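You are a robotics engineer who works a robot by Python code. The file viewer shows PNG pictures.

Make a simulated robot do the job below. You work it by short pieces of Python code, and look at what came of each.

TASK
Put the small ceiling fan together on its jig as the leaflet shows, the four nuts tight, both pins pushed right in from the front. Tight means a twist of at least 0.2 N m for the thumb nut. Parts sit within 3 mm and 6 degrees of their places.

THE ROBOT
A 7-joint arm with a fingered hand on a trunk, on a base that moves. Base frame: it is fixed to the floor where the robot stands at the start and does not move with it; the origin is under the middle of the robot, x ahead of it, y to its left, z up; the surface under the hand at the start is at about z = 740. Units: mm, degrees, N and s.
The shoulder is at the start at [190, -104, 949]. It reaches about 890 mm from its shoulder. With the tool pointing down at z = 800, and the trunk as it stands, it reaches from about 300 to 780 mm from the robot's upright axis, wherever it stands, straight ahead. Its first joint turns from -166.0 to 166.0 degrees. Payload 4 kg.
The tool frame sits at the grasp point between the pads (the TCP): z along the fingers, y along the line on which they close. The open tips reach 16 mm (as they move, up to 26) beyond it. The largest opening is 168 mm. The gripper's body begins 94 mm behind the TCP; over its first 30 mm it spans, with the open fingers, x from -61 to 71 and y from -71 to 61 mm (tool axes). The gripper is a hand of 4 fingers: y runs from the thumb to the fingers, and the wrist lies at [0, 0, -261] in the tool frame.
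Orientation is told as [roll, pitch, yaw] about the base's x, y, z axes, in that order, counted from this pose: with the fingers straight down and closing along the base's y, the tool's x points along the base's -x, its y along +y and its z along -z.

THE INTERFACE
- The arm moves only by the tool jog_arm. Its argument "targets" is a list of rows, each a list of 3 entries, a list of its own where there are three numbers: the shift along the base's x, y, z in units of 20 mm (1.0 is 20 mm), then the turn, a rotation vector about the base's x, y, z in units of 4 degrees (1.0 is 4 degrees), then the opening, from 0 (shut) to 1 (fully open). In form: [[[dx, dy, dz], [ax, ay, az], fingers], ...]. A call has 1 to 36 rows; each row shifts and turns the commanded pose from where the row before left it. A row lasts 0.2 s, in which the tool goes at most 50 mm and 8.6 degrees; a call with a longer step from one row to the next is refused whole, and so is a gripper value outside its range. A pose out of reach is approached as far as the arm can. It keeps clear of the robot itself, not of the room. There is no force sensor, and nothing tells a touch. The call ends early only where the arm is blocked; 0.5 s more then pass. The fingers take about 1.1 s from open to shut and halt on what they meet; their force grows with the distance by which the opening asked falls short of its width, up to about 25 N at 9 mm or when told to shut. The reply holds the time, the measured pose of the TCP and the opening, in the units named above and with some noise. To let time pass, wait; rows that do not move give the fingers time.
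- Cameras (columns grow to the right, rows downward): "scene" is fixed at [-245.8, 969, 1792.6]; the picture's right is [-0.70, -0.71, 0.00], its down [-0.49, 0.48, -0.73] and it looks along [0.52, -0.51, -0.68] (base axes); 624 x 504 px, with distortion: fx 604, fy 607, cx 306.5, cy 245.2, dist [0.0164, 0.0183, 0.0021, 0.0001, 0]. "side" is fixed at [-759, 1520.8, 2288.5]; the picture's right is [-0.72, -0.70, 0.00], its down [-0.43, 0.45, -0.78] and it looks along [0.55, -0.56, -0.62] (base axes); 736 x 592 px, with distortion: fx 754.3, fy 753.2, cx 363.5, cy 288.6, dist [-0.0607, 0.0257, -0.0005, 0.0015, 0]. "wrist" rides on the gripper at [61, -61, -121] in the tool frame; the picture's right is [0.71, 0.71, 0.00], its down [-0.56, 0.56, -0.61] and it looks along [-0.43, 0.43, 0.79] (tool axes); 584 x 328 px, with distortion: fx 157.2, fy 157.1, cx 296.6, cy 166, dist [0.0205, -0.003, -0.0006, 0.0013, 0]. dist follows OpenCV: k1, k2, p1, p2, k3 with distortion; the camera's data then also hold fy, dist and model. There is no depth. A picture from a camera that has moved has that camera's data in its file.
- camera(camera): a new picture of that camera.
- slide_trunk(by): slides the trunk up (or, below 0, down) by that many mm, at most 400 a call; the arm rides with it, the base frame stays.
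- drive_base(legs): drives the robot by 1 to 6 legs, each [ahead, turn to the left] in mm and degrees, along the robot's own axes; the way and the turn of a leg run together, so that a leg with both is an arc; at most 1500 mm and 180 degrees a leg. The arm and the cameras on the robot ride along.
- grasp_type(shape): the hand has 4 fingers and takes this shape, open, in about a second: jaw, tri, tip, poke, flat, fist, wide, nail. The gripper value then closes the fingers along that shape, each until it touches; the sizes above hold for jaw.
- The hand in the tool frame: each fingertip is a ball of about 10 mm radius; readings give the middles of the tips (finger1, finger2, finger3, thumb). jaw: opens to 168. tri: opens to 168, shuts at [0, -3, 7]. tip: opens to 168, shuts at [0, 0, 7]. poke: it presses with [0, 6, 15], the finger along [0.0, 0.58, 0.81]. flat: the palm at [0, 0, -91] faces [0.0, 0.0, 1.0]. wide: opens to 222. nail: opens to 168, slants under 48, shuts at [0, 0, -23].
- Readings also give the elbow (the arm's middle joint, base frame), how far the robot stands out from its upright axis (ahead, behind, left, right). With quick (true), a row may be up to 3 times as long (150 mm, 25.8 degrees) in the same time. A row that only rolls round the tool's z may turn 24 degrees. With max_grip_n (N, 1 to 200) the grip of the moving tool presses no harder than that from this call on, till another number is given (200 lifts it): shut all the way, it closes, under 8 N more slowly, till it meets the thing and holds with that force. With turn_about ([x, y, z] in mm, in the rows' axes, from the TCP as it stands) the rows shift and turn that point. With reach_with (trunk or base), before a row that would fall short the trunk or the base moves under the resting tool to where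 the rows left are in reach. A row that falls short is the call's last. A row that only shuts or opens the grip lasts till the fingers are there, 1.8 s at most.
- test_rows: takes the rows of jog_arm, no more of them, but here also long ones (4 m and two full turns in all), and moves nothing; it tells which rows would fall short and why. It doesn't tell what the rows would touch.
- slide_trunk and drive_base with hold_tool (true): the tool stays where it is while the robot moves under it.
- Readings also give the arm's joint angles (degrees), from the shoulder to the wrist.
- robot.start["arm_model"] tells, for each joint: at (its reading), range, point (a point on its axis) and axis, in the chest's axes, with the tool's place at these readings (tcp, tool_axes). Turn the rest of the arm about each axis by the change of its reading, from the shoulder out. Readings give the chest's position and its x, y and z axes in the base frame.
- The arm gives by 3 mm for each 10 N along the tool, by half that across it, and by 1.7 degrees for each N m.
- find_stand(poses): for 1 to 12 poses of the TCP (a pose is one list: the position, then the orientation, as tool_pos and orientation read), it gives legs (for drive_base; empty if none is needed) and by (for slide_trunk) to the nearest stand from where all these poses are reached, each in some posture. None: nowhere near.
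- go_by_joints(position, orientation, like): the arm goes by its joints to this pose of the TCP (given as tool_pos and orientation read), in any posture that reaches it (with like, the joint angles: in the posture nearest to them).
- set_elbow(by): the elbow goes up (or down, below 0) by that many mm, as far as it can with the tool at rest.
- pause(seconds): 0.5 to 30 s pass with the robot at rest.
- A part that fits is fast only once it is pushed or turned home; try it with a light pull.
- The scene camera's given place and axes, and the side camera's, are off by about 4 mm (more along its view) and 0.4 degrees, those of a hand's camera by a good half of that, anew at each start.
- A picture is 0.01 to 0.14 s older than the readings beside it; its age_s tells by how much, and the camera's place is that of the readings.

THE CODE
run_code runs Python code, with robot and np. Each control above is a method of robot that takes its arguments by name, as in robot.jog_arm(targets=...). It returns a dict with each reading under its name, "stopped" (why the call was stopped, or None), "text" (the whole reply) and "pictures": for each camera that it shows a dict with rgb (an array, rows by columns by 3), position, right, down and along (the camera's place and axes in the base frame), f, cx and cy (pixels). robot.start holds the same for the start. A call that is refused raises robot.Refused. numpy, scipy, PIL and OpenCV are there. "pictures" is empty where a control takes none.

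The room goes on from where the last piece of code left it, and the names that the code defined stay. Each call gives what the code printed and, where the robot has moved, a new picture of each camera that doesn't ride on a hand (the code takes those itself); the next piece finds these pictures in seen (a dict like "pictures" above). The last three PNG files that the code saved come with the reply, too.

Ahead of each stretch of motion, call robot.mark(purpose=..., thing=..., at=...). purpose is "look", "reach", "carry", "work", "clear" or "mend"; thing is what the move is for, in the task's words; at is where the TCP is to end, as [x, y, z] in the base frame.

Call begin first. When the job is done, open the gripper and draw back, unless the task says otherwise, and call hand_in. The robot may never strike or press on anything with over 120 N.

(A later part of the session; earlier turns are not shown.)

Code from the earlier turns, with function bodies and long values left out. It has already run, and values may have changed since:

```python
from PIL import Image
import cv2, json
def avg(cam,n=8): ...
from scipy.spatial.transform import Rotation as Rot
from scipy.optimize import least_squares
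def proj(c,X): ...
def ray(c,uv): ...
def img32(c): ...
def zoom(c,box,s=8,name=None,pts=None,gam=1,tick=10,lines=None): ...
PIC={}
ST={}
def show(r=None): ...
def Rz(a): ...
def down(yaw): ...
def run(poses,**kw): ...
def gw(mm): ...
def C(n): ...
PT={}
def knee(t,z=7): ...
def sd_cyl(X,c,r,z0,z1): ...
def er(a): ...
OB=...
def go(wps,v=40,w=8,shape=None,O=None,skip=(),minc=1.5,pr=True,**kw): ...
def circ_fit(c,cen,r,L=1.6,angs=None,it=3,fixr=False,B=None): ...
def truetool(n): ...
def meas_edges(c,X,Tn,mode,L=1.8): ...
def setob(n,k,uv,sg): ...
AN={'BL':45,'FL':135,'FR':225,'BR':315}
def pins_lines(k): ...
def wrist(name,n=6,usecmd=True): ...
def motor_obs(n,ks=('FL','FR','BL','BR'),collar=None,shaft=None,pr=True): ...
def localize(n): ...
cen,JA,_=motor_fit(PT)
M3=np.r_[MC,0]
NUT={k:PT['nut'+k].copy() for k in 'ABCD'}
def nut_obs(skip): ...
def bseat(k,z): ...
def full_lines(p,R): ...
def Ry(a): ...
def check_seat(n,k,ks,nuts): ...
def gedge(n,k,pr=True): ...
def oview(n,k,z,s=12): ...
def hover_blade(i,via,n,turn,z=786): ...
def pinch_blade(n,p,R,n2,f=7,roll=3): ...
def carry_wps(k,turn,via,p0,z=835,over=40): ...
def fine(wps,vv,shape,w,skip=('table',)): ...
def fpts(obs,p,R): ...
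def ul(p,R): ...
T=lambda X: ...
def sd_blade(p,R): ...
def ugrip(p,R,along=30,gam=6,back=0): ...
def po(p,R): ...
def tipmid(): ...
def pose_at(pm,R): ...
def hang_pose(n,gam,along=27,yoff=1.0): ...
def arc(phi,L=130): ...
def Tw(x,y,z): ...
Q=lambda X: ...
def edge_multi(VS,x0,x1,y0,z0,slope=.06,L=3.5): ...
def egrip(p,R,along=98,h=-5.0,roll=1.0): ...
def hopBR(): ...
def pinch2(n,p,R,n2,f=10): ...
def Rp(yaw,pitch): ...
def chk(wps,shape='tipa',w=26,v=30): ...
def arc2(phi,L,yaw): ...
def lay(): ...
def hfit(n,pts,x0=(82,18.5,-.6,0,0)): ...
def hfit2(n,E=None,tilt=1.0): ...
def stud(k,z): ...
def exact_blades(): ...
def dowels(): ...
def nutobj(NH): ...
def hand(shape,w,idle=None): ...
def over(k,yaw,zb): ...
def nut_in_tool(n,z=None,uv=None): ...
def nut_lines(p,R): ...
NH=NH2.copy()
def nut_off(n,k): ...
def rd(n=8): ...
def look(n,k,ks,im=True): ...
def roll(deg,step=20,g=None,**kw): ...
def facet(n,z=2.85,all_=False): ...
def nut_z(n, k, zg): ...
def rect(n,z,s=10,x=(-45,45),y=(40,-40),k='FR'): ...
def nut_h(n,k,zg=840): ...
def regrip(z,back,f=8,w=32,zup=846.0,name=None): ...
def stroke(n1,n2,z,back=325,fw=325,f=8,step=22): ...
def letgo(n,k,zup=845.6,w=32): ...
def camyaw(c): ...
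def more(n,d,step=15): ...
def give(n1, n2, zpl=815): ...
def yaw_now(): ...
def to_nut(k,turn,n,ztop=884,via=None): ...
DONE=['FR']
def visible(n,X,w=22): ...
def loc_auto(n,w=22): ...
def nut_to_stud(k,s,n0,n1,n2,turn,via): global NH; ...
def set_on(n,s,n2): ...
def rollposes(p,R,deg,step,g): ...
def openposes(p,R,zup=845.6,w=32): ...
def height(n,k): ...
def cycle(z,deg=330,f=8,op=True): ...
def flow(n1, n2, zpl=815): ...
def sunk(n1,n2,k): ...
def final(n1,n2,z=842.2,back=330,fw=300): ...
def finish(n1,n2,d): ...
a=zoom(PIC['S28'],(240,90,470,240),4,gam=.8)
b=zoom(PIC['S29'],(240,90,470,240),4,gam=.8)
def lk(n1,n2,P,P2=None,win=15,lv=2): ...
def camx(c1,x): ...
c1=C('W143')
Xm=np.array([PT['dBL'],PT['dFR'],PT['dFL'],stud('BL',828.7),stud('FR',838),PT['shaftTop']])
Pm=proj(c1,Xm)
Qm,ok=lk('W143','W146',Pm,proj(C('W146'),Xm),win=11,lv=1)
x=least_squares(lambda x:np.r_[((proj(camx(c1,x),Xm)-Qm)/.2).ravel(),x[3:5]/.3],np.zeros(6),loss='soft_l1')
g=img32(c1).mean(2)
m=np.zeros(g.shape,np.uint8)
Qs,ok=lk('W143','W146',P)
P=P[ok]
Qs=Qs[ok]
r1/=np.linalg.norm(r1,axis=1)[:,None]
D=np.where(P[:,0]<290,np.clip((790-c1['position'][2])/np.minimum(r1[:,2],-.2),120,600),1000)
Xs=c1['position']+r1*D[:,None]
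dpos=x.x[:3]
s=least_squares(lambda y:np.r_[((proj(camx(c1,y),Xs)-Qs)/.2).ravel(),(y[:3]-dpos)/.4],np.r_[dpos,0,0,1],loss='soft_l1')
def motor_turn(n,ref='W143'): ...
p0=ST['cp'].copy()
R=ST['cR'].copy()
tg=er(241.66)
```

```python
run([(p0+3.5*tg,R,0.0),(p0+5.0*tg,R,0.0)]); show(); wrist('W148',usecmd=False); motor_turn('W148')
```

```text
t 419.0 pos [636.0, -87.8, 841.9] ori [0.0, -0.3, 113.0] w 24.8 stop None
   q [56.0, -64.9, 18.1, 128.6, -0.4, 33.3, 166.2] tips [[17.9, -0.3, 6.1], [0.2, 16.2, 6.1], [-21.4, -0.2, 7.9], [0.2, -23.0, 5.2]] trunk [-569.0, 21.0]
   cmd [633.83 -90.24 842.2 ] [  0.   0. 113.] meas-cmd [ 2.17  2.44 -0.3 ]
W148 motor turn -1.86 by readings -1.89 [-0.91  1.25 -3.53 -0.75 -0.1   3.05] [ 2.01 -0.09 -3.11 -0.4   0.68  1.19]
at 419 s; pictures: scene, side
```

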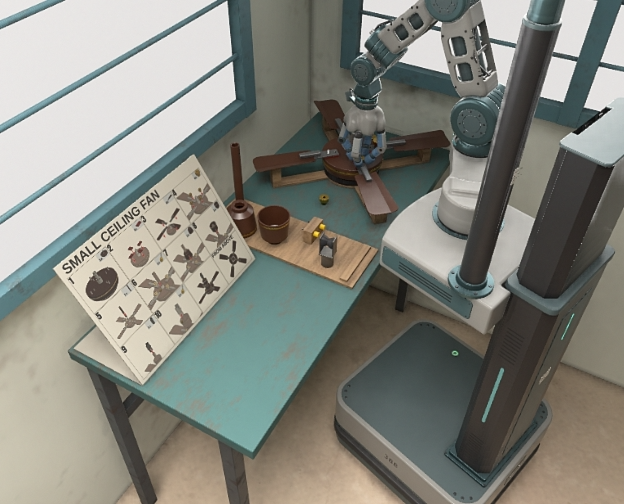

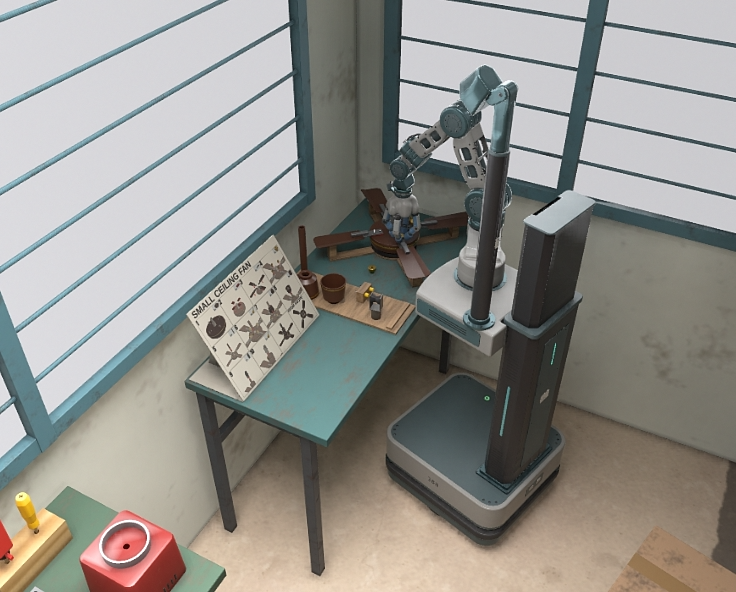

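```python
run([(p0+2.0*tg,R,0.0),(p0-0.5*tg,R,0.0),(p0-1.5*tg,R,gw(36))]); show(); wrist('W149',n=10,usecmd=False); motor_turn('W149')
def mcam(n,ref='W143'):
    c1=C(ref); Xm=np.array([PT['dBL'],PT['dFR'],stud('BL',828.7),stud('FR',838),PT['shaftTop']]); Pm=proj(c1,Xm); Qm,ok=lk(ref,n,Pm,proj(C(n),Xm),win=11,lv=1)
    x=least_squares(lambda x:np.r_[((proj(camx(c1,x),Xm)-Qm)/.2).ravel(),x[3:5]/.3],np.zeros(6),loss='soft_l1').x
    o=camx(c1,x); o['f32']=C(n)['f32']; o['rgb']=C(n)['rgb']; return o
def rectc(c,k,z,s=4,x=(-35,130),y=(45,-45)):
    ps,Rs=bseat(k,z); xs=np.arange(x[0],x[1],1/s); ys=np.arange(y[0],y[1],-1/s); X,Y=np.meshgrid(xs,ys)
    uv=proj(c,np.stack([X,Y,0*X],-1)@Rs.T+ps).astype(np.float32); a=cv2.remap(img32(c),uv[...,0],uv[...,1],cv2.INTER_CUBIC)
    a=(255*(np.clip(a,0,255)/255)**.7).astype(np.uint8).copy()
    for yy in (-7,7): cv2.line(a,(0,int((y[0]-yy)*s)),(a.shape[1],int((y[0]-yy)*s)),(0,255,0),1)
    return a
Image.fromarray(np.vstack([np.hstack([rectc(c_,k,827.6,s=5,x=(-30,95),y=(30,-30)) for k in ('BL','FL','FR')]) for c_ in (C('W143'),mcam('W149'))])).save('a.png')
```

```text
t 420.2 pos [637.0, -85.2, 843.0] ori [0.1, -0.2, 112.8] w 32.6 stop None
   q [55.3, -64.9, 18.2, 128.3, -0.2, 33.6, 166.9] tips [[23.9, 0.0, 6.9], [0.3, 21.8, 6.1], [-25.4, -0.2, 7.0], [-1.0, -27.4, 6.7]] trunk [-569.0, 21.0]
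   cmd [636.92 -84.52 842.2 ] [  0.   0. 113.] meas-cmd [ 0.08 -0.68  0.8 ]
W149 motor turn -1.74 by readings -1.79 [-0.58  1.27 -3.23  0.13 -0.23  2.79] [ 2.56  0.93 -2.78 -0.47  0.42  1.04]
at 420 s; pictures: scene, side, a.png
```

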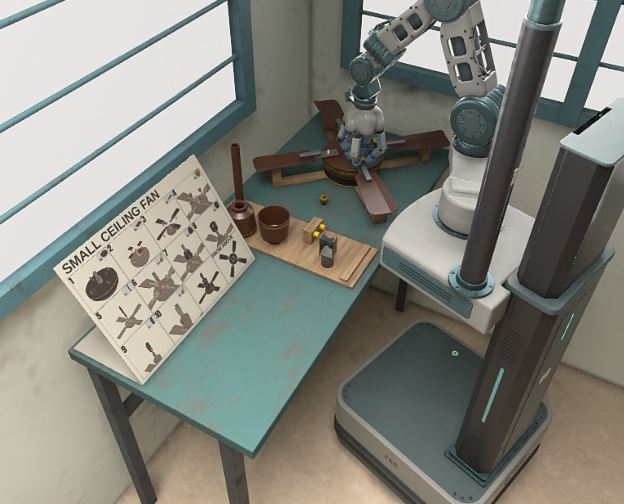

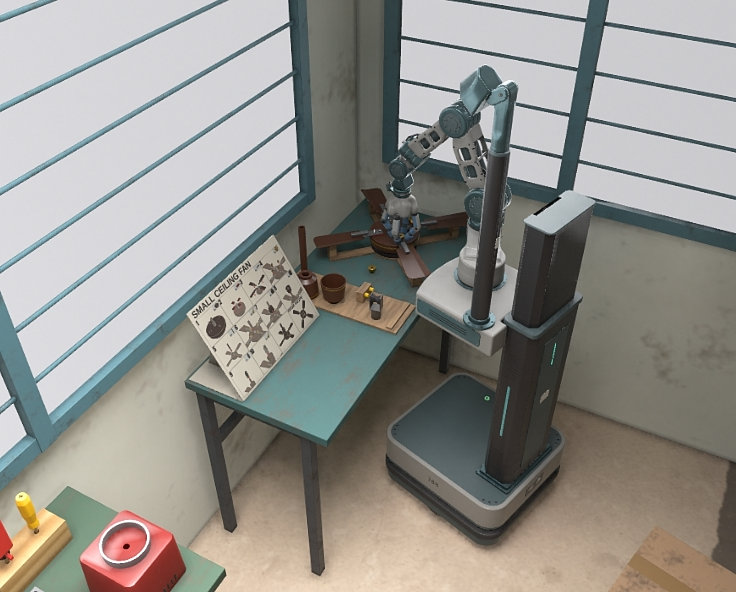

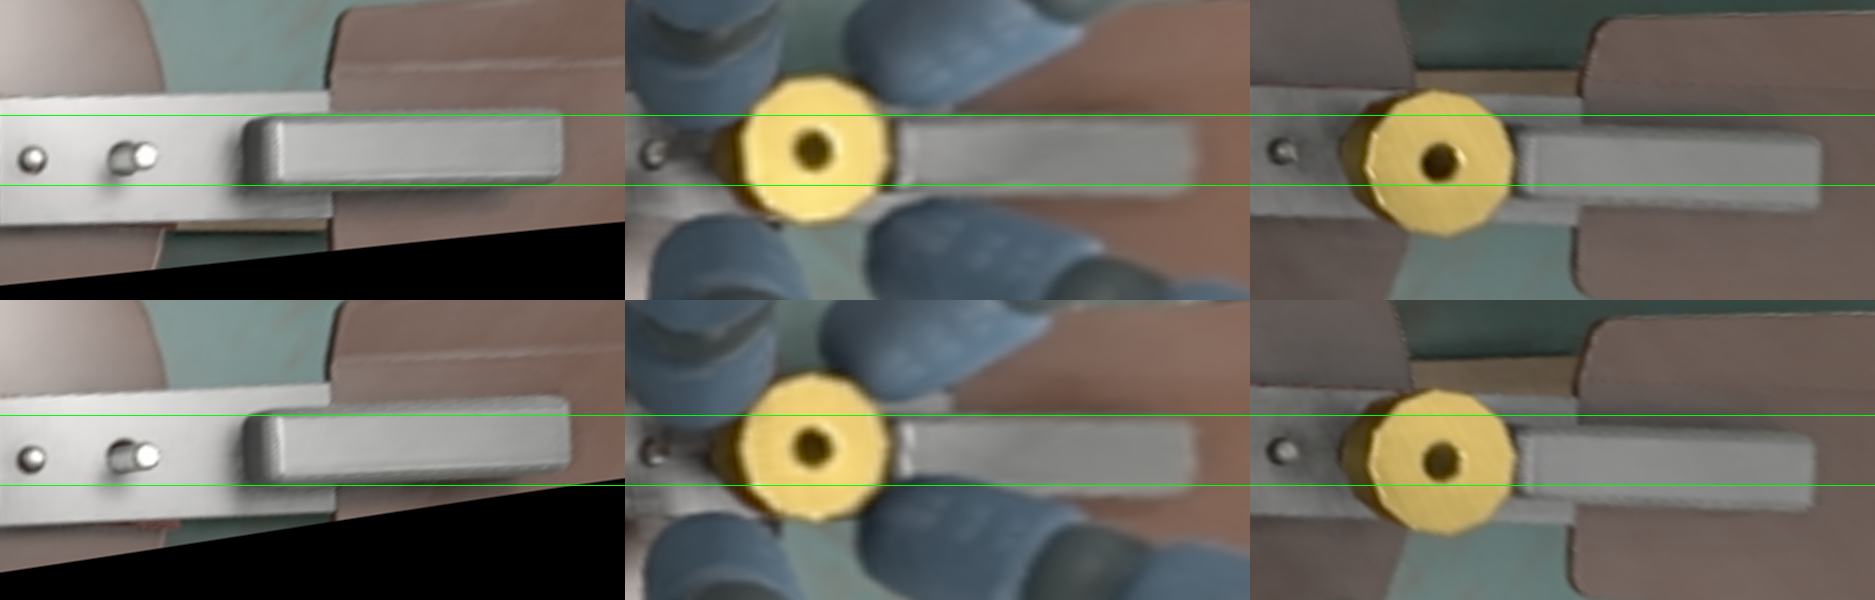

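```python
PIC['S30']=avg('scene',16)
def rim(n,r,z,angs):
    a=circ_fit(C(n),np.r_[M3[:2],z],r,L=5,angs=angs,fixr=True); return (a[0]-M3)[:2].round(2),round(a[2],2)
A=list(range(75,135,4))+list(range(175,222,4))
for n in ['S24','S26','S27','S28','S29','S30']: print(n,rim(n,88,810.5,A))
pts=[(253.5,158),(256,171),(271,187),(372,222),(385,222),(428,160),(321,198),(336,152),(327.5,151)]
for n in ['S29','S30']:
    Qq,ok=lk('S28',n,pts,win=9,lv=0); print(n,(Qq-pts).round(2).tolist())
d=np.abs(img32(PIC['S30'])-img32(PIC['S28'])); c=dict(PIC['S30']); c['f32']=np.clip(128+(img32(PIC['S30'])-img32(PIC['S28']))*3,0,255)
zoom(c,(240,90,470,240),6,name='a.png');
```

```text
S24 (array([-1.11,  1.86]), np.float64(1.02))
S26 (array([-3.01,  1.92]), np.float64(1.47))
S27 (array([-1.26,  1.87]), np.float64(1.24))
S28 (array([-1.19,  1.98]), np.float64(1.02))
S29 (array([-1.23,  2.1 ]), np.float64(1.44))
S30 (array([-1.42,  1.72]), np.float64(1.19))
S29 [[-0.02, -0.87], [0.19, -0.26], [-0.16, -0.28], [-0.96, -0.1], [0.66, -0.86], [0.74, -1.56], [0.21, -0.07], [-0.57, -0.55], [-0.49, -0.61]]
S30 [[-0.03, -0.86], [0.21, -0.27], [-0.15, -0.31], [-0.84, -0.11], [0.61, -0.83], [0.76, -1.57], [0.21, -0.08], [-0.65, -0.52], [-0.41, -0.67]]
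at 420 s; pictures: a.png
```

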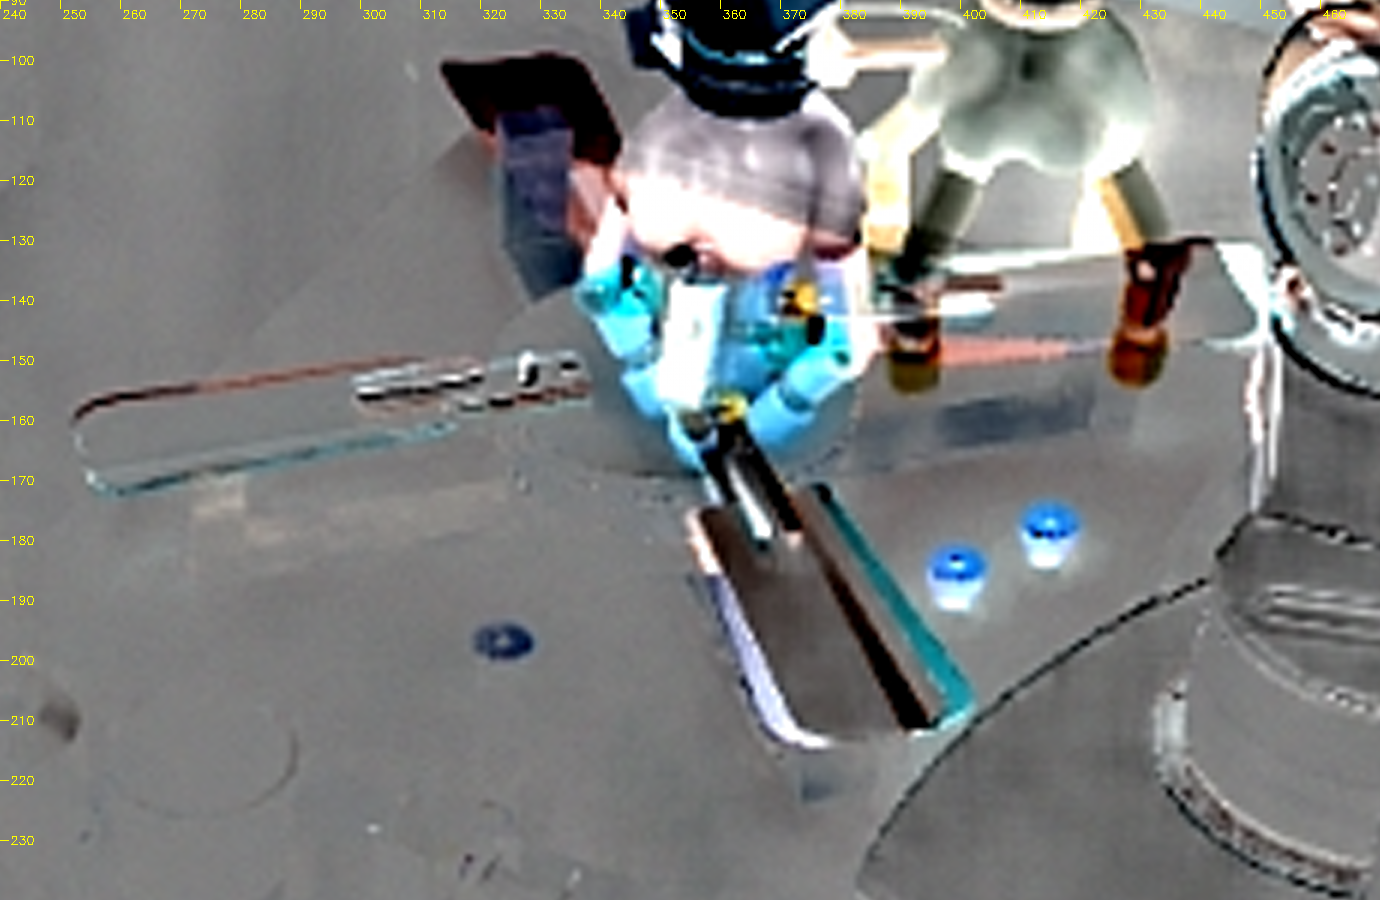

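```python
for n in ['W141','W142','W145']: motor_turn(n)
def dz(n,ks):
    c=C(n); out={}
    for k in ks:
        uv=proj(c,PT['d'+k]); out[k]=uv.round(1)
    return out
Image.fromarray(np.vstack([zoom(C(n),(0,0,584,240),2,gam=.7,tick=50,lines=sum([full_lines(*bseat(k,817.6)) for k in ks],[])+[np.array([PT['collar']+13.05*er(a) for a in range(0,361,15)])]) for n,ks in (('W144',('FL','BR','BL','FR')),('W135',('BR','BL','FR')))])).save('a.png')
```

```text
W141 motor turn 0.04 by readings 0.11 [-0.17 -0.31 -0.56 -0.36  0.2  -0.  ] [ 0.28 -0.26 -0.77 -0.19  0.36  0.04]
W142 motor turn 0.05 by readings -0.04 [ 1.44  0.91 -0.24 -0.69  1.12  0.05] [-0.45  1.84 -1.61 -0.05  0.21  0.1 ]
W145 motor turn 1.23 by readings 1.31 [ -49.55  -65.46 -121.54   49.43  -35.13    1.22] [ 1.3   1.29 -0.9  -0.18 -0.28  2.45]
at 420 s; pictures: a.png
```

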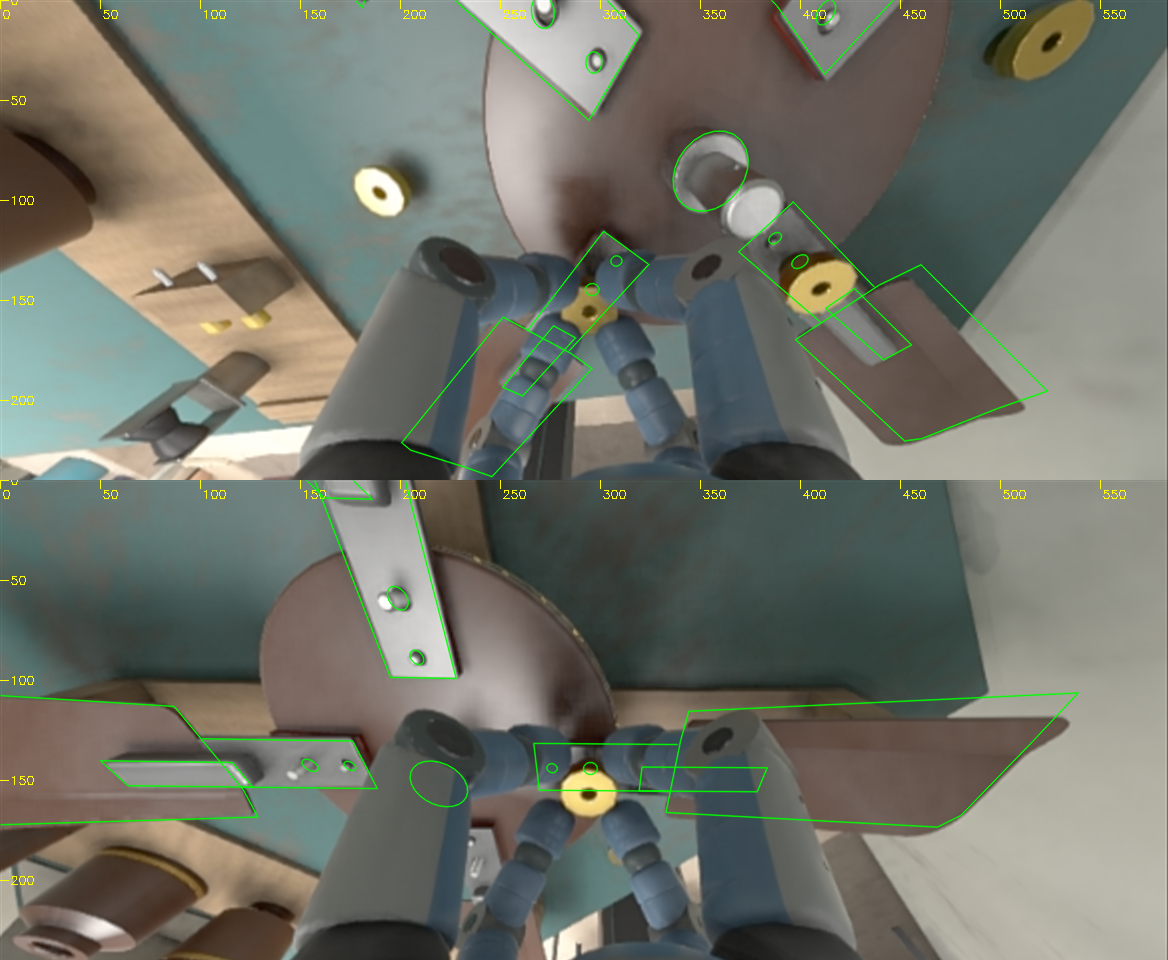

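```python
def handlines(n,w):
    pt,Rt=truetool(n); t=w/2+9.2; k=knee(t,6); o=[]
    for (cx,cz,r) in ((k[0],k[1],12.5),(t,6,9.5)):
        for yy in (-10,10): o.append(np.array([pt+Rt@[cx+r*np.cos(a),yy if r>10 else 0,cz+r*np.sin(a)] for a in np.radians(range(0,361,20))]))
    return o
c=C('W144'); pt,Rt=truetool('W144')
print(Rt.T@(PT['shaftTop']-pt))
zoom(c,(280,70,440,190),8,gam=.7,lines=handlines('W144',20)+[np.array([PT['shaftTop']+8*er(a) for a in range(0,361,15)])],name='a.png');
```

```text
[ 72.4   -9.86 -33.15]
at 420 s; pictures: a.png
```

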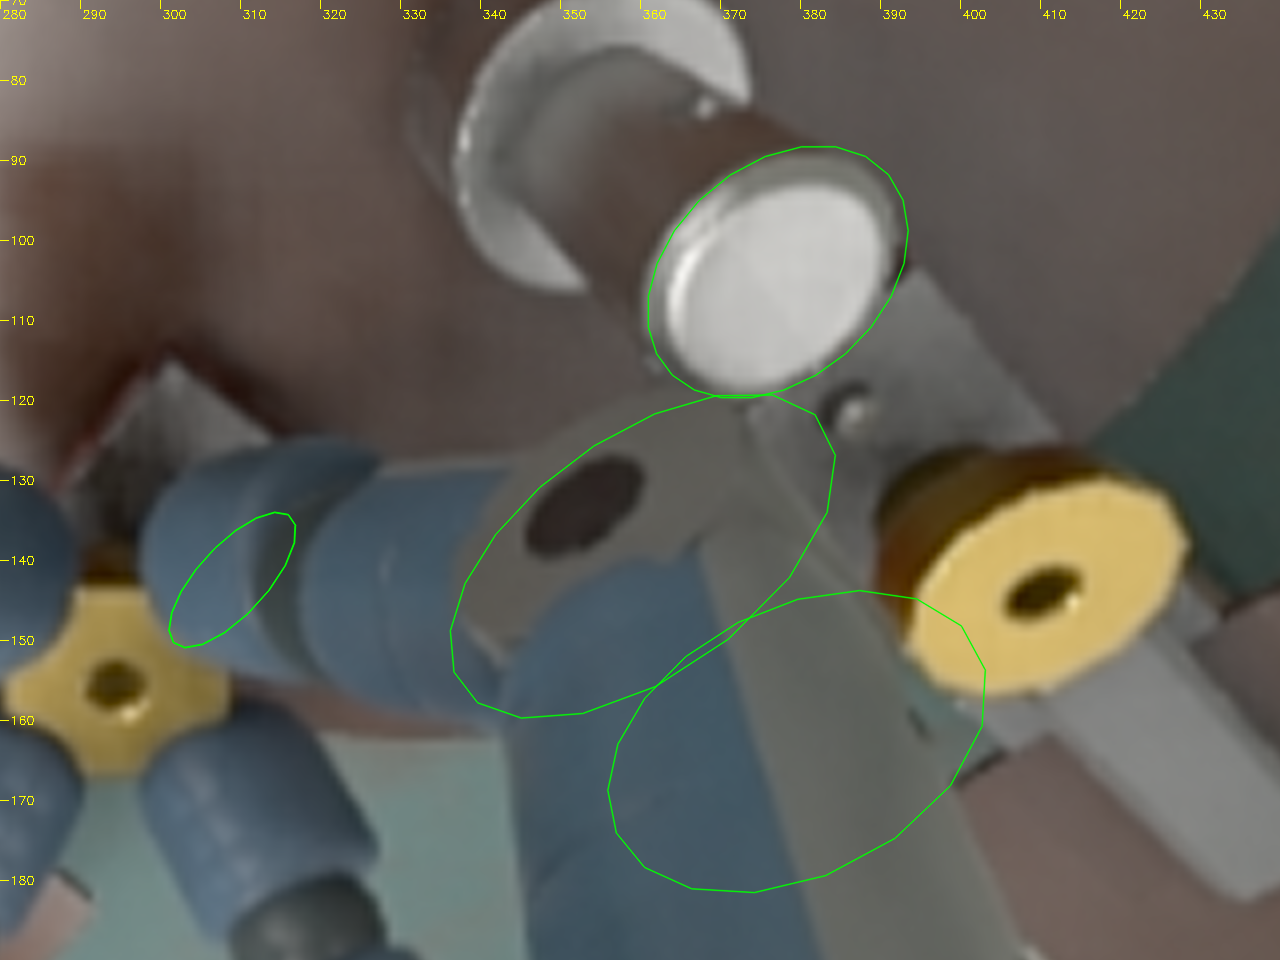

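```python
DONE.append('FL')
def nutob(k): return lambda X:np.minimum(sd_cyl(X,stud(k,0),14.5,827.5,838),sd_cyl(X,stud(k,0),9,817,828))
OB['nFL']=nutob('FL'); ST['held']=None
aF=149.86; u=er(aF); t_=er(aF+90); pk=M3+235*u-(36.5+16.4)*t_+[0,0,823.6]; print(pk)
robot.mark(purpose='mend',thing='motor',at=[float(x) for x in pk+9*t_])
p=ST['cp'].copy(); O2=dict(OB); O2.update(nut_obs(''))
wps=[(p+[0,0,14],None,gw(36)),(p+[-4,4,34],6,gw(30)),(pk-14*t_+[20,-20,48],55,0.0),(pk-12*t_+[0,0,20],down(-165.14),0.0),(pk-9*t_,None,0.0)]
go(wps,v=[10,20,30,16,12],w=8.4,shape='jaw',O=O2,minc=-.5,max_grip_n=10); wrist('W150'); PIC['S31']=avg('scene',12)
def mlines(th,ks=('FL',)):
    o=[]
    for k in ks:
        a=JA+AN[k]+th; o+=full_lines(M3+72*er(a)+[0,0,817.6],Rz(a))
    return o
zoom(C('W150'),(0,0,584,260),2,gam=.7,tick=50,lines=mlines(-1.8,('FL','BL','FR')),name='a.png');
```

```text
[522.38  42.05 823.6 ]
clearance (np.float64(1.2), 'nFL', 0)
t 423.7 pos [526.9, 51.9, 824.2] ori [0.1, -0.6, -165.3] w 0.0 stop None
   q [55.6, -99.8, 16.7, 136.8, -0.4, 27.0, 119.7] tips [[10.3, 0.6, 7.9], [-0.1, 10.3, 8.8], [-9.6, -0.3, 7.1], [0.1, -9.2, 8.2]] trunk [-569.0, 21.0]
   cmd [526.9   49.84 823.6 ] [   0.      0.   -165.14] meas-cmd [-0.    2.06  0.6 ]
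at 424 s; pictures: scene, side, a.png
```

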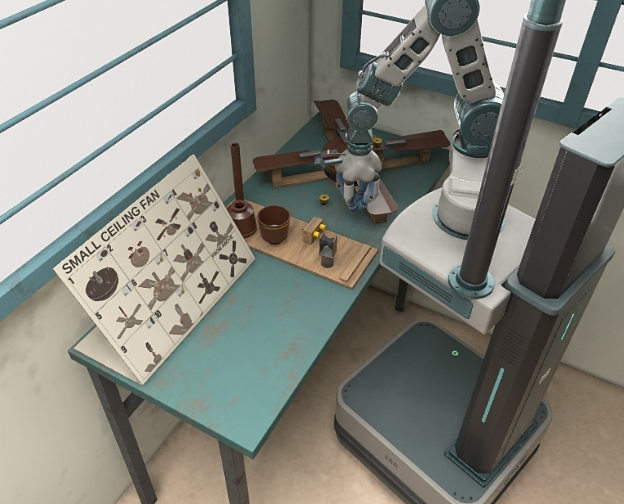

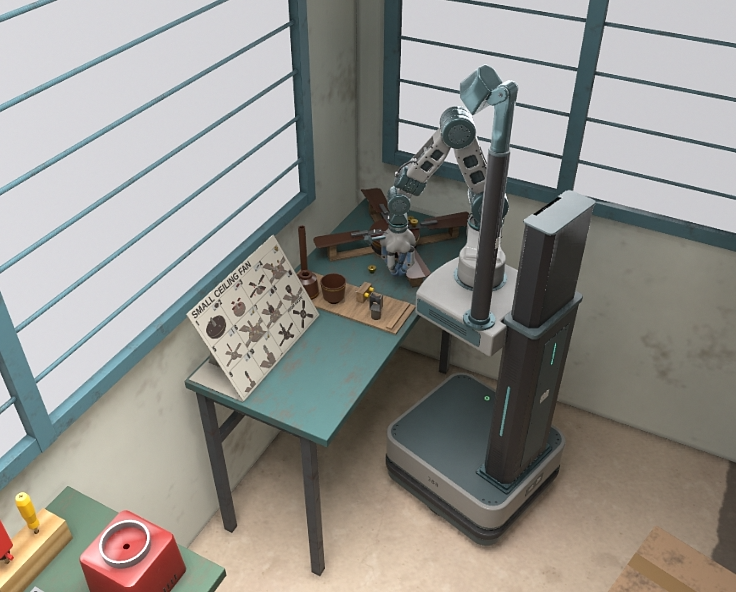

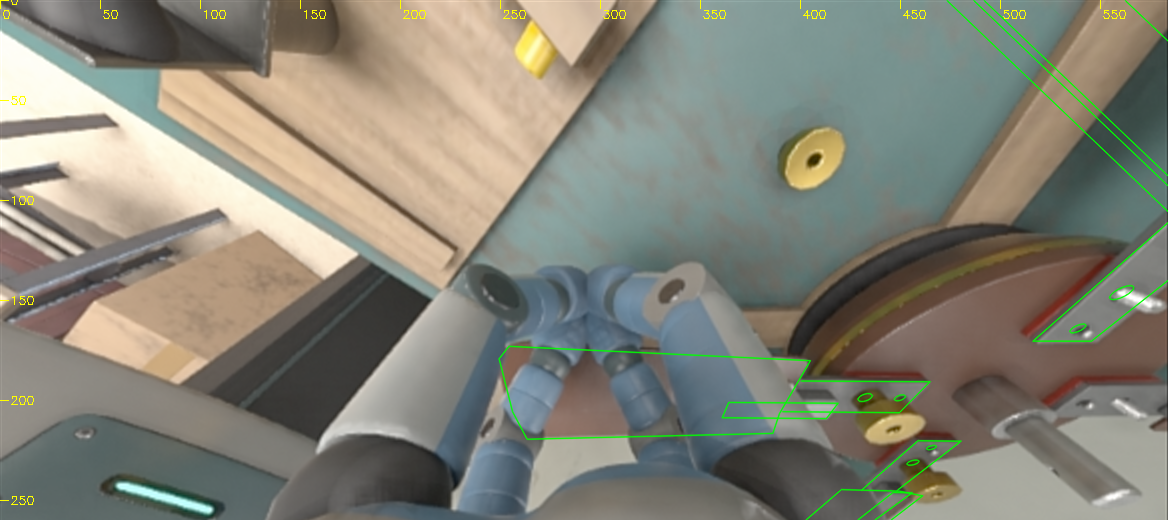

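```python
def tipmove(n,ref='S31'):
    out={}
    for nm,X in (('FRtip',[(205,-38,0),(205,38,3),(150,-35,0)]),('BLtip',[(205,-38,0),(205,38,3),(150,-35,0)]),('BRtip',[(205,-38,0),(205,38,3)]),('BLroot',[(-27,0,0),(0,0,8)]),('FLtip',[(205,38,3),(208,15,0)])):
        k=nm[:2]; a=JA+AN[k]-1.8; Xw=np.array(X,float)@Rz(a).T+M3+72*er(a)+[0,0,817.6]; c=C(ref); Pp=proj(c,Xw); Qq,ok=lk(ref,n,Pp,win=9,lv=0)
        J=proj(c,Xw+er(a+90))-Pp; out[nm]=(((Qq-Pp)*J).sum(1)/(J*J).sum(1)).round(1).tolist()
    print(n,out)
tipmove('S30'); tipmove('S28')
go([(pk-1*t_,None,None),(pk+8*t_,None,None)],v=[4,2.2]); wrist('W151',usecmd=False); PIC['S32']=avg('scene',12); tipmove('S32')
c=dict(PIC['S32']); c['f32']=np.clip(128+(img32(PIC['S32'])-img32(PIC['S31']))*3,0,255)
zoom(c,(240,90,470,240),5,name='a.png');
```

```text
S30 {'FRtip': [0.9, -0.2, -1.1], 'BLtip': [0.0, -0.1, 0.0], 'BRtip': [0.0, 0.0], 'BLroot': [32.2, 0.1], 'FLtip': [2.2, -1.6]}
S28 {'FRtip': [0.6, -14.7, -69.8], 'BLtip': [4.1, 2.0, 2.2], 'BRtip': [20.1, -55.2], 'BLroot': [29.3, 3.7], 'FLtip': [-8.8, 9.4]}
t 425.6 pos [519.9, 39.3, 824.0] ori [-0.3, -0.4, -165.4] w 0.0 stop None
   q [62.5, -104.8, 17.4, 136.1, -0.5, 26.7, 117.9] tips [[10.3, 0.6, 7.9], [-0.1, 10.3, 8.8], [-9.6, -0.3, 7.1], [0.1, -9.2, 8.2]] trunk [-569.0, 21.0]
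   cmd [518.37  35.14 823.6 ] [   0.      0.   -165.14] meas-cmd [1.53 4.16 0.4 ]
S32 {'FRtip': [5.0, 7.2, 4.5], 'BLtip': [-0.0, -1.1, -0.1], 'BRtip': [-0.3, 0.0], 'BLroot': [8.6, 1.8], 'FLtip': [3.5, 8.4]}
at 426 s; pictures: scene, side, a.png
```

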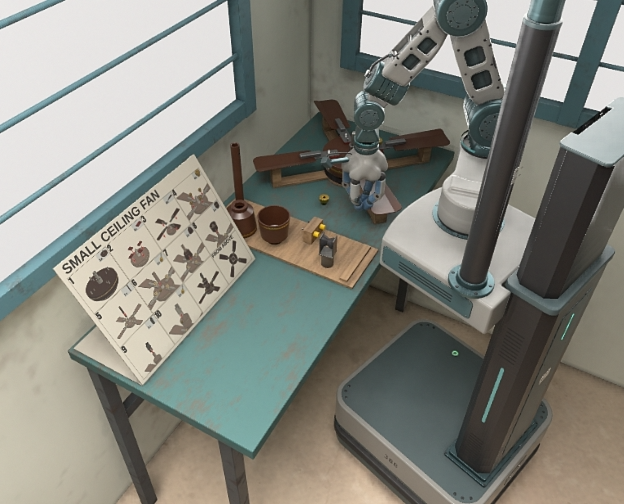

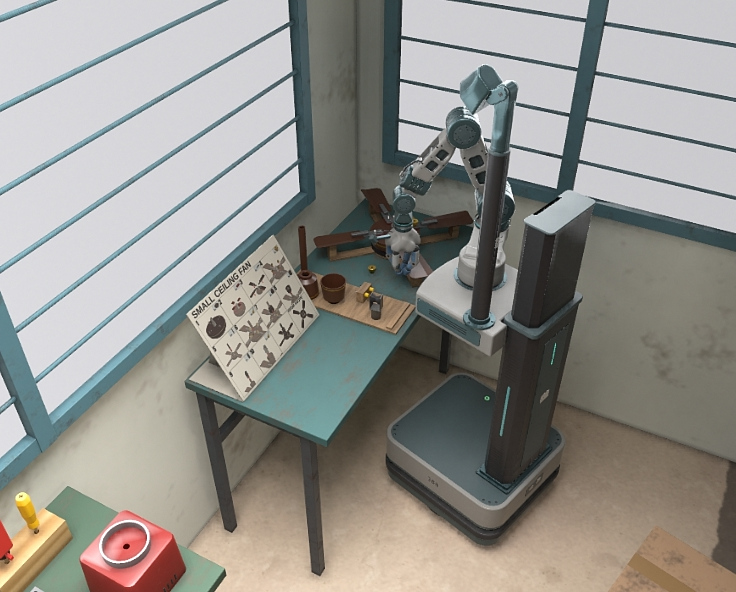

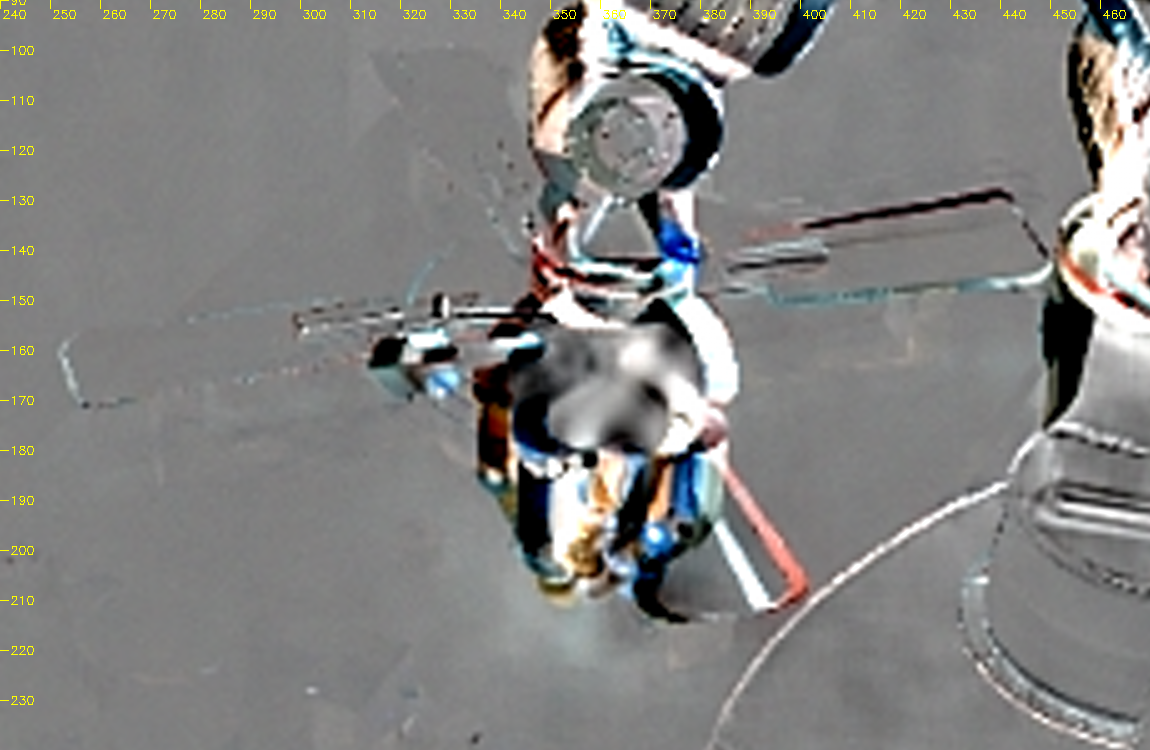

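```python
def edge_lat(n,k,side,th=-1.0,al=(120,195)):
    a=JA+AN[k]+th; ps=M3+72*er(a)+[0,0,817.6]; Rs=Rz(a); xs=np.linspace(al[0],al[1],12)
    X=np.array([[x,(32+(x-44)*8/161) if side>0 else -(29.4+(x-44)*9.6/161),3.5 if side>0 else -.5] for x in xs]); c=C(n)
    W=X@Rs.T+ps; q,nn=meas_edges(c,W,np.tile(Rs[:,0],(12,1)),['lin']*12,2.6); J=proj(c,W+Rs[:,1])-proj(c,W)
    return np.median(((q-proj(c,W))*nn).sum(1)/(J*nn).sum(1)/(72+xs))*57.3+th
for n in ['S30','S31','S32']: print(n,[round(edge_lat(n,k,s),2) for k,s in (('FR',1),('FR',-1),('FL',1),('BL',1),('BL',-1))])
print('S28',[round(edge_lat('S28',k,s,0),2) for k,s in (('FL',1),('BL',1),('BL',-1))])
```

```text
S30 [np.float64(-3.04), np.float64(-3.66), np.float64(-2.09), np.float64(-0.96), np.float64(-0.77)]
S31 [np.float64(-3.19), np.float64(-3.56), np.float64(-2.34), np.float64(-0.96), np.float64(-0.77)]
S32 [np.float64(-1.85), np.float64(-2.19), np.float64(-0.44), np.float64(-0.92), np.float64(-0.74)]
S28 [np.float64(0.02), np.float64(-0.09), np.float64(0.13)]
at 426 s; pictures: none, as the robot has not moved
```

```python
run([(pk+9*t_,ST['cR'],0.0),(pk+10.1*t_,ST['cR'],0.0)]); show(); PIC['S33']=avg('scene',12)
print([round(edge_lat('S33',k,s,th),2) for k,s,th in (('FR',1,-1.5),('FR',-1,-1.5),('FL',1,0),('BL',1,-1),('BL',-1,-1))])
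```

```text
t 426.3 pos [517.2, 36.8, 824.0] ori [-0.3, -0.4, -165.4] w 0.0 stop None
   q [62.8, -104.9, 17.1, 136.5, -0.5, 26.6, 117.7] tips [[10.3, 0.6, 7.9], [-0.1, 10.3, 8.8], [-9.6, -0.3, 7.1], [0.1, -9.2, 8.2]] trunk [-569.0, 21.0]
   cmd [517.31  33.32 823.6 ] [   0.      0.   -165.14] meas-cmd [-0.11  3.48  0.4 ]
[np.float64(-1.14), np.float64(-1.78), np.float64(0.25), np.float64(-0.94), np.float64(-0.73)]
at 426 s; pictures: scene, side
```

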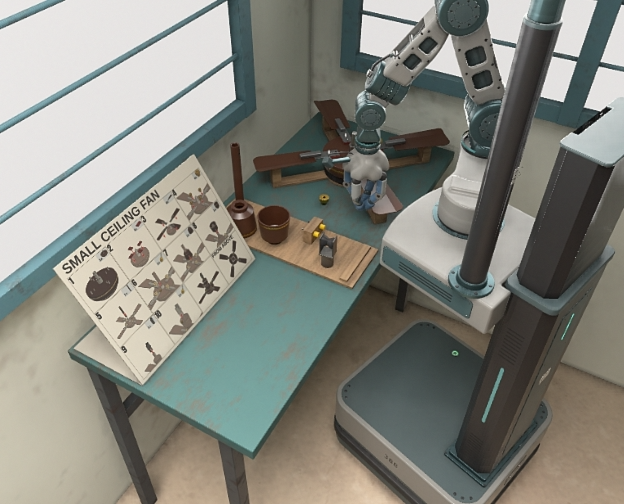

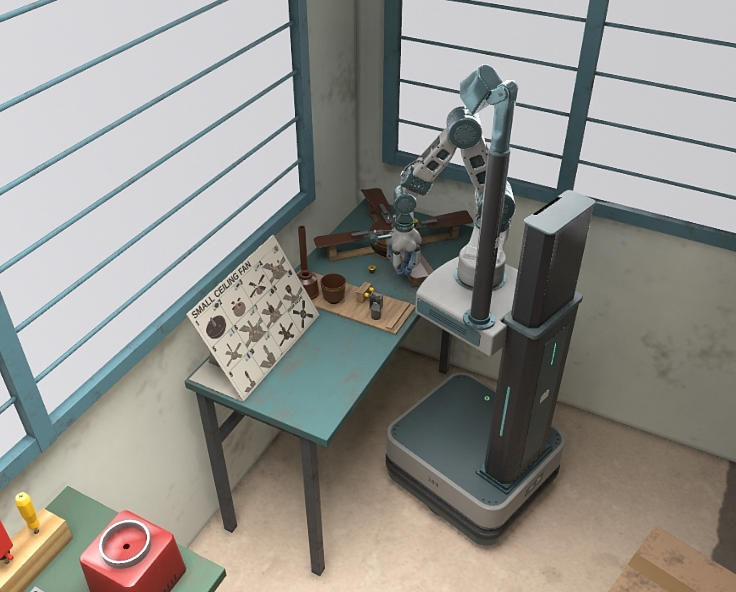

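```python
a=NUT['C']; p=ST['cp'].copy(); O2=dict(OB); O2.update(nut_obs('C'))
robot.mark(purpose='reach',thing='thumb nut',at=[float(a[0]),float(a[1]),765.])
wps=[(p-16*t_+[0,0,3],None,0.0),(p-22*t_+[22,0,30],22,gw(38)),(np.r_[a[:2]+[-10,1],850],92,None),(np.r_[a[:2]+[0,1],828],down(-40),None),(np.r_[a[:2]+[0,1],786],None,None)]
go(wps,v=[8,24,30,20,22],w=8.5,shape='jaw',O=O2,minc=-6); wrist('W152'); c=C('W152'); PIC['S34']=avg('scene',12)
print([round(edge_lat('S34',k,s,th),2) for k,s,th in (('FR',1,-1.5),('FR',-1,-1.5),('FL',1,0),('FL',-1,0),('BL',1,-1),('BL',-1,-1))])
zoom(c,(220,90,370,210),5,lines=[np.array([NUT['C']+13*er(t) for t in range(0,361,15)])],gam=.7,name='a.png');
```

```text
clearance (np.float64(-3.7), 'bladeFL', 0)
t 430.8 pos [651.5, 40.7, 786.6] ori [0.3, -0.1, -40.2] w 36.6 stop None
   q [52.4, -81.7, 34.7, 115.8, 0.0, 29.2, -20.5] tips [[28.4, -0.6, 7.0], [-0.3, 27.6, 6.8], [-27.8, -0.3, 7.0], [0.1, -27.9, 7.1]] trunk [-569.0, 21.0]
   cmd [651.55  41.66 786.  ] [  0.   0. -40.] meas-cmd [-0.05 -0.96  0.6 ]
[np.float64(-1.15), np.float64(-2.23), np.float64(0.24), np.float64(0.25), np.float64(-1.05), np.float64(-0.73)]
at 431 s; pictures: scene, side, a.png
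```

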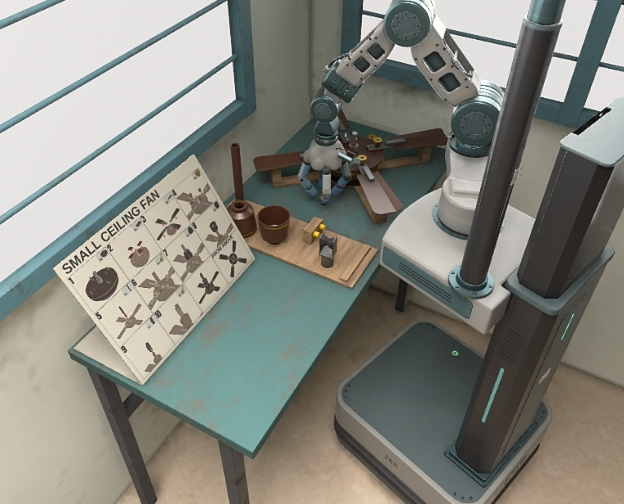

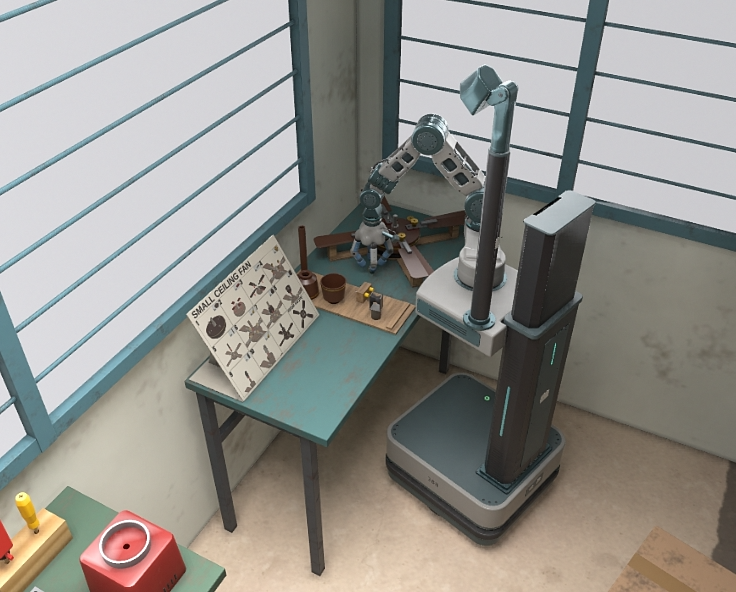

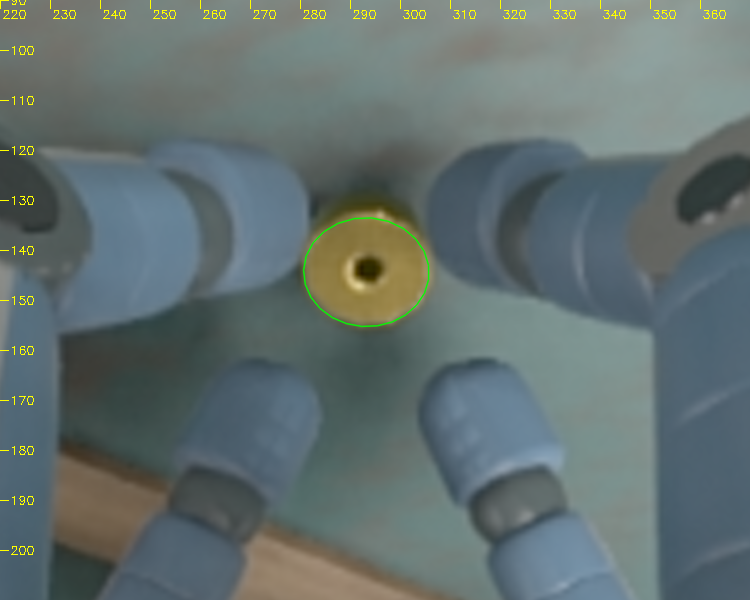

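```python
nut_to_stud('C','BL','W152','W153','W154',120,(675,18,878))
```

```text
t 433.0 pos [650.0, 40.8, 765.7] ori [0.3, -0.1, -40.2] w 20.9 stop None
   q [52.0, -81.4, 38.2, 115.8, 0.0, 25.8, -20.4] tips [[18.8, 0.6, 5.6], [0.3, 20.2, 6.8], [-19.6, 0.1, 5.6], [0.3, -19.2, 5.7]] trunk [-569.0, 21.0]
   cmd [650.39  41.11 764.72] [  0.   0. -40.] meas-cmd [-0.39 -0.31  0.98]
nut in tool [-0.6  -0.1   2.28]
clearance (np.float64(2.5), 'stud0', 58)
t 437.7 pos [731.8, -59.4, 854.6] ori [-0.1, -0.6, 79.6] w 20.5 stop None
   q [57.4, -68.4, 32.7, 99.9, -0.7, 47.2, -157.9] tips [[19.8, -0.3, 6.5], [0.3, 20.2, 6.8], [-19.6, 0.1, 5.6], [0.3, -19.2, 6.4]] trunk [-569.0, 21.0]
   cmd [733.03 -58.2  854.78] [ 0.  0. 80.] meas-cmd [-1.23 -1.2  -0.18]
visible ['FR', 'BR']
W154 [('FR', array([ 1.03, -0.85])), ('BR', array([ 2.45, -2.11]))]
W154 dp [ 0.12  1.14  0.13 -0.02 -0.   -0.03] res [ 0.3 -0.3 -1.2  0.6] err [-0.38  0.75  0.43]
[-0.88 -0.    2.28] off [-0.38  1.93  3.94] [340.0, -10.0]
at 438 s; pictures: scene, side, a.png
```

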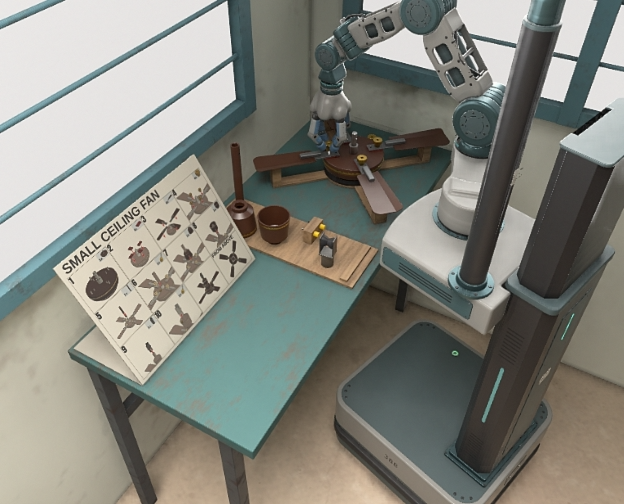

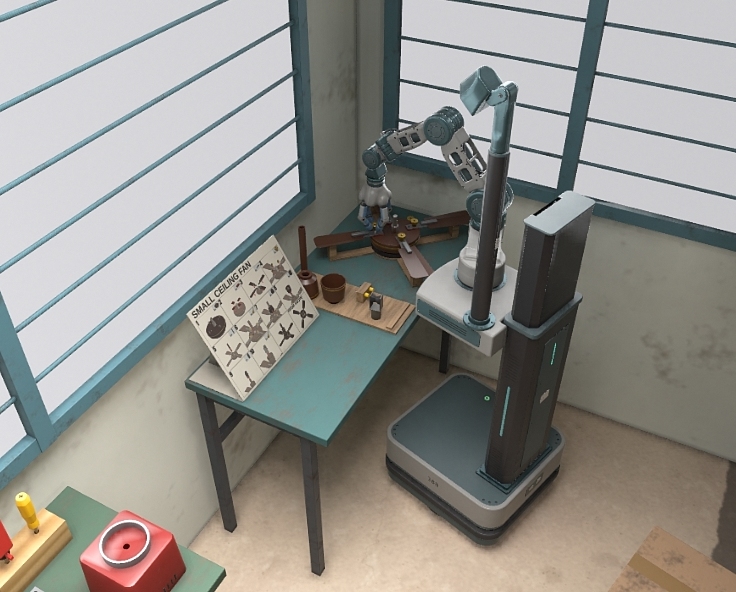

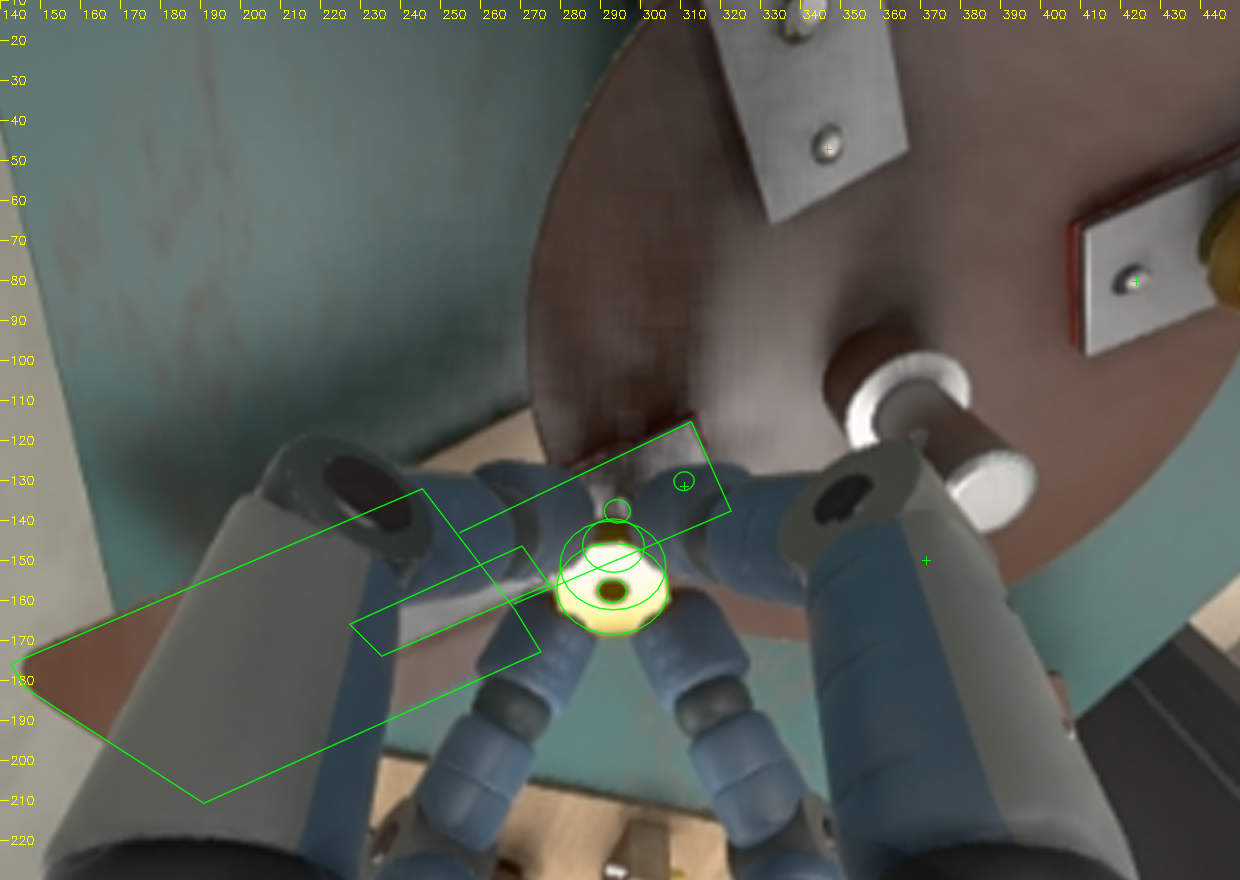

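```python
def vis_ring(n,cen,r,w=22):
    c=C(n); A=[a for a in range(0,360,10) if visible_top(n,cen+(r+1.5)*er(a),w)]; return A
def visible_top(n,X,w=22):
    c=C(n); pt,Rt=truetool(n); H=hand('jaw',w)[:-2]; P=H[:,:3]@Rt.T+pt; o=c['position']; d=X-o; L=np.linalg.norm(d); d=d/L
    s=(P-o)@d; m=(s>0)&(s<L); gap=(np.linalg.norm(P-o-s[:,None]*d,axis=1)-H[:,3])[m].min() if m.any() else 99
    S=o+np.linspace(0,L-4,120)[:,None]*d; uv=proj(c,X)
    return gap>2 and (X[2]>870 or OB['shaft'](S).min()>1) and 4<uv[0]<580 and 4<uv[1]<324
A=vis_ring('W154',PT['collar'],13); print(A)
setob('W154','dBR',np.array([347.0,46.2]),.4); setob('W154','dFR',np.array([423.8,79.8]),.4)
motor_obs('W154',ks=(),collar=A); localize('W154'); print(nut_off('W154','BL'))
c=C('W154'); pt,Rt=truetool('W154')
Image.fromarray(np.hstack([zoom(c,(325,30,445,150),7,lines=[np.array([PT['collar']+13.05*er(a) for a in range(0,361,15)]),np.array([PT['shaftTop']+6.6*er(a) for a in range(0,361,15)])],pts=[PT['d'+j] for j in AN],gam=.9),zoom(c,(270,110,330,170),14,lines=nut_lines(pt+Rt@NH,Rt)+pins_lines('BL'),gam=.7)])).save('a.png')
```

```text
[0, 10, 20, 30, 40, 50, 60, 70, 80, 90, 230, 240, 250, 260, 270, 280, 290, 300, 310, 320, 330, 340, 350]
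W154 [('collar', array([-0.11, -0.47]), np.float64(0.44))]
W154 dp [ 0.02  1.5   0.02 -0.01 -0.    0.  ] res [-0.   0.4  0.7 -0.1 -0.2 -0. ] err [-0.44  1.13  0.32]
[-0.44  2.31  3.83]
at 438 s; pictures: a.png
```

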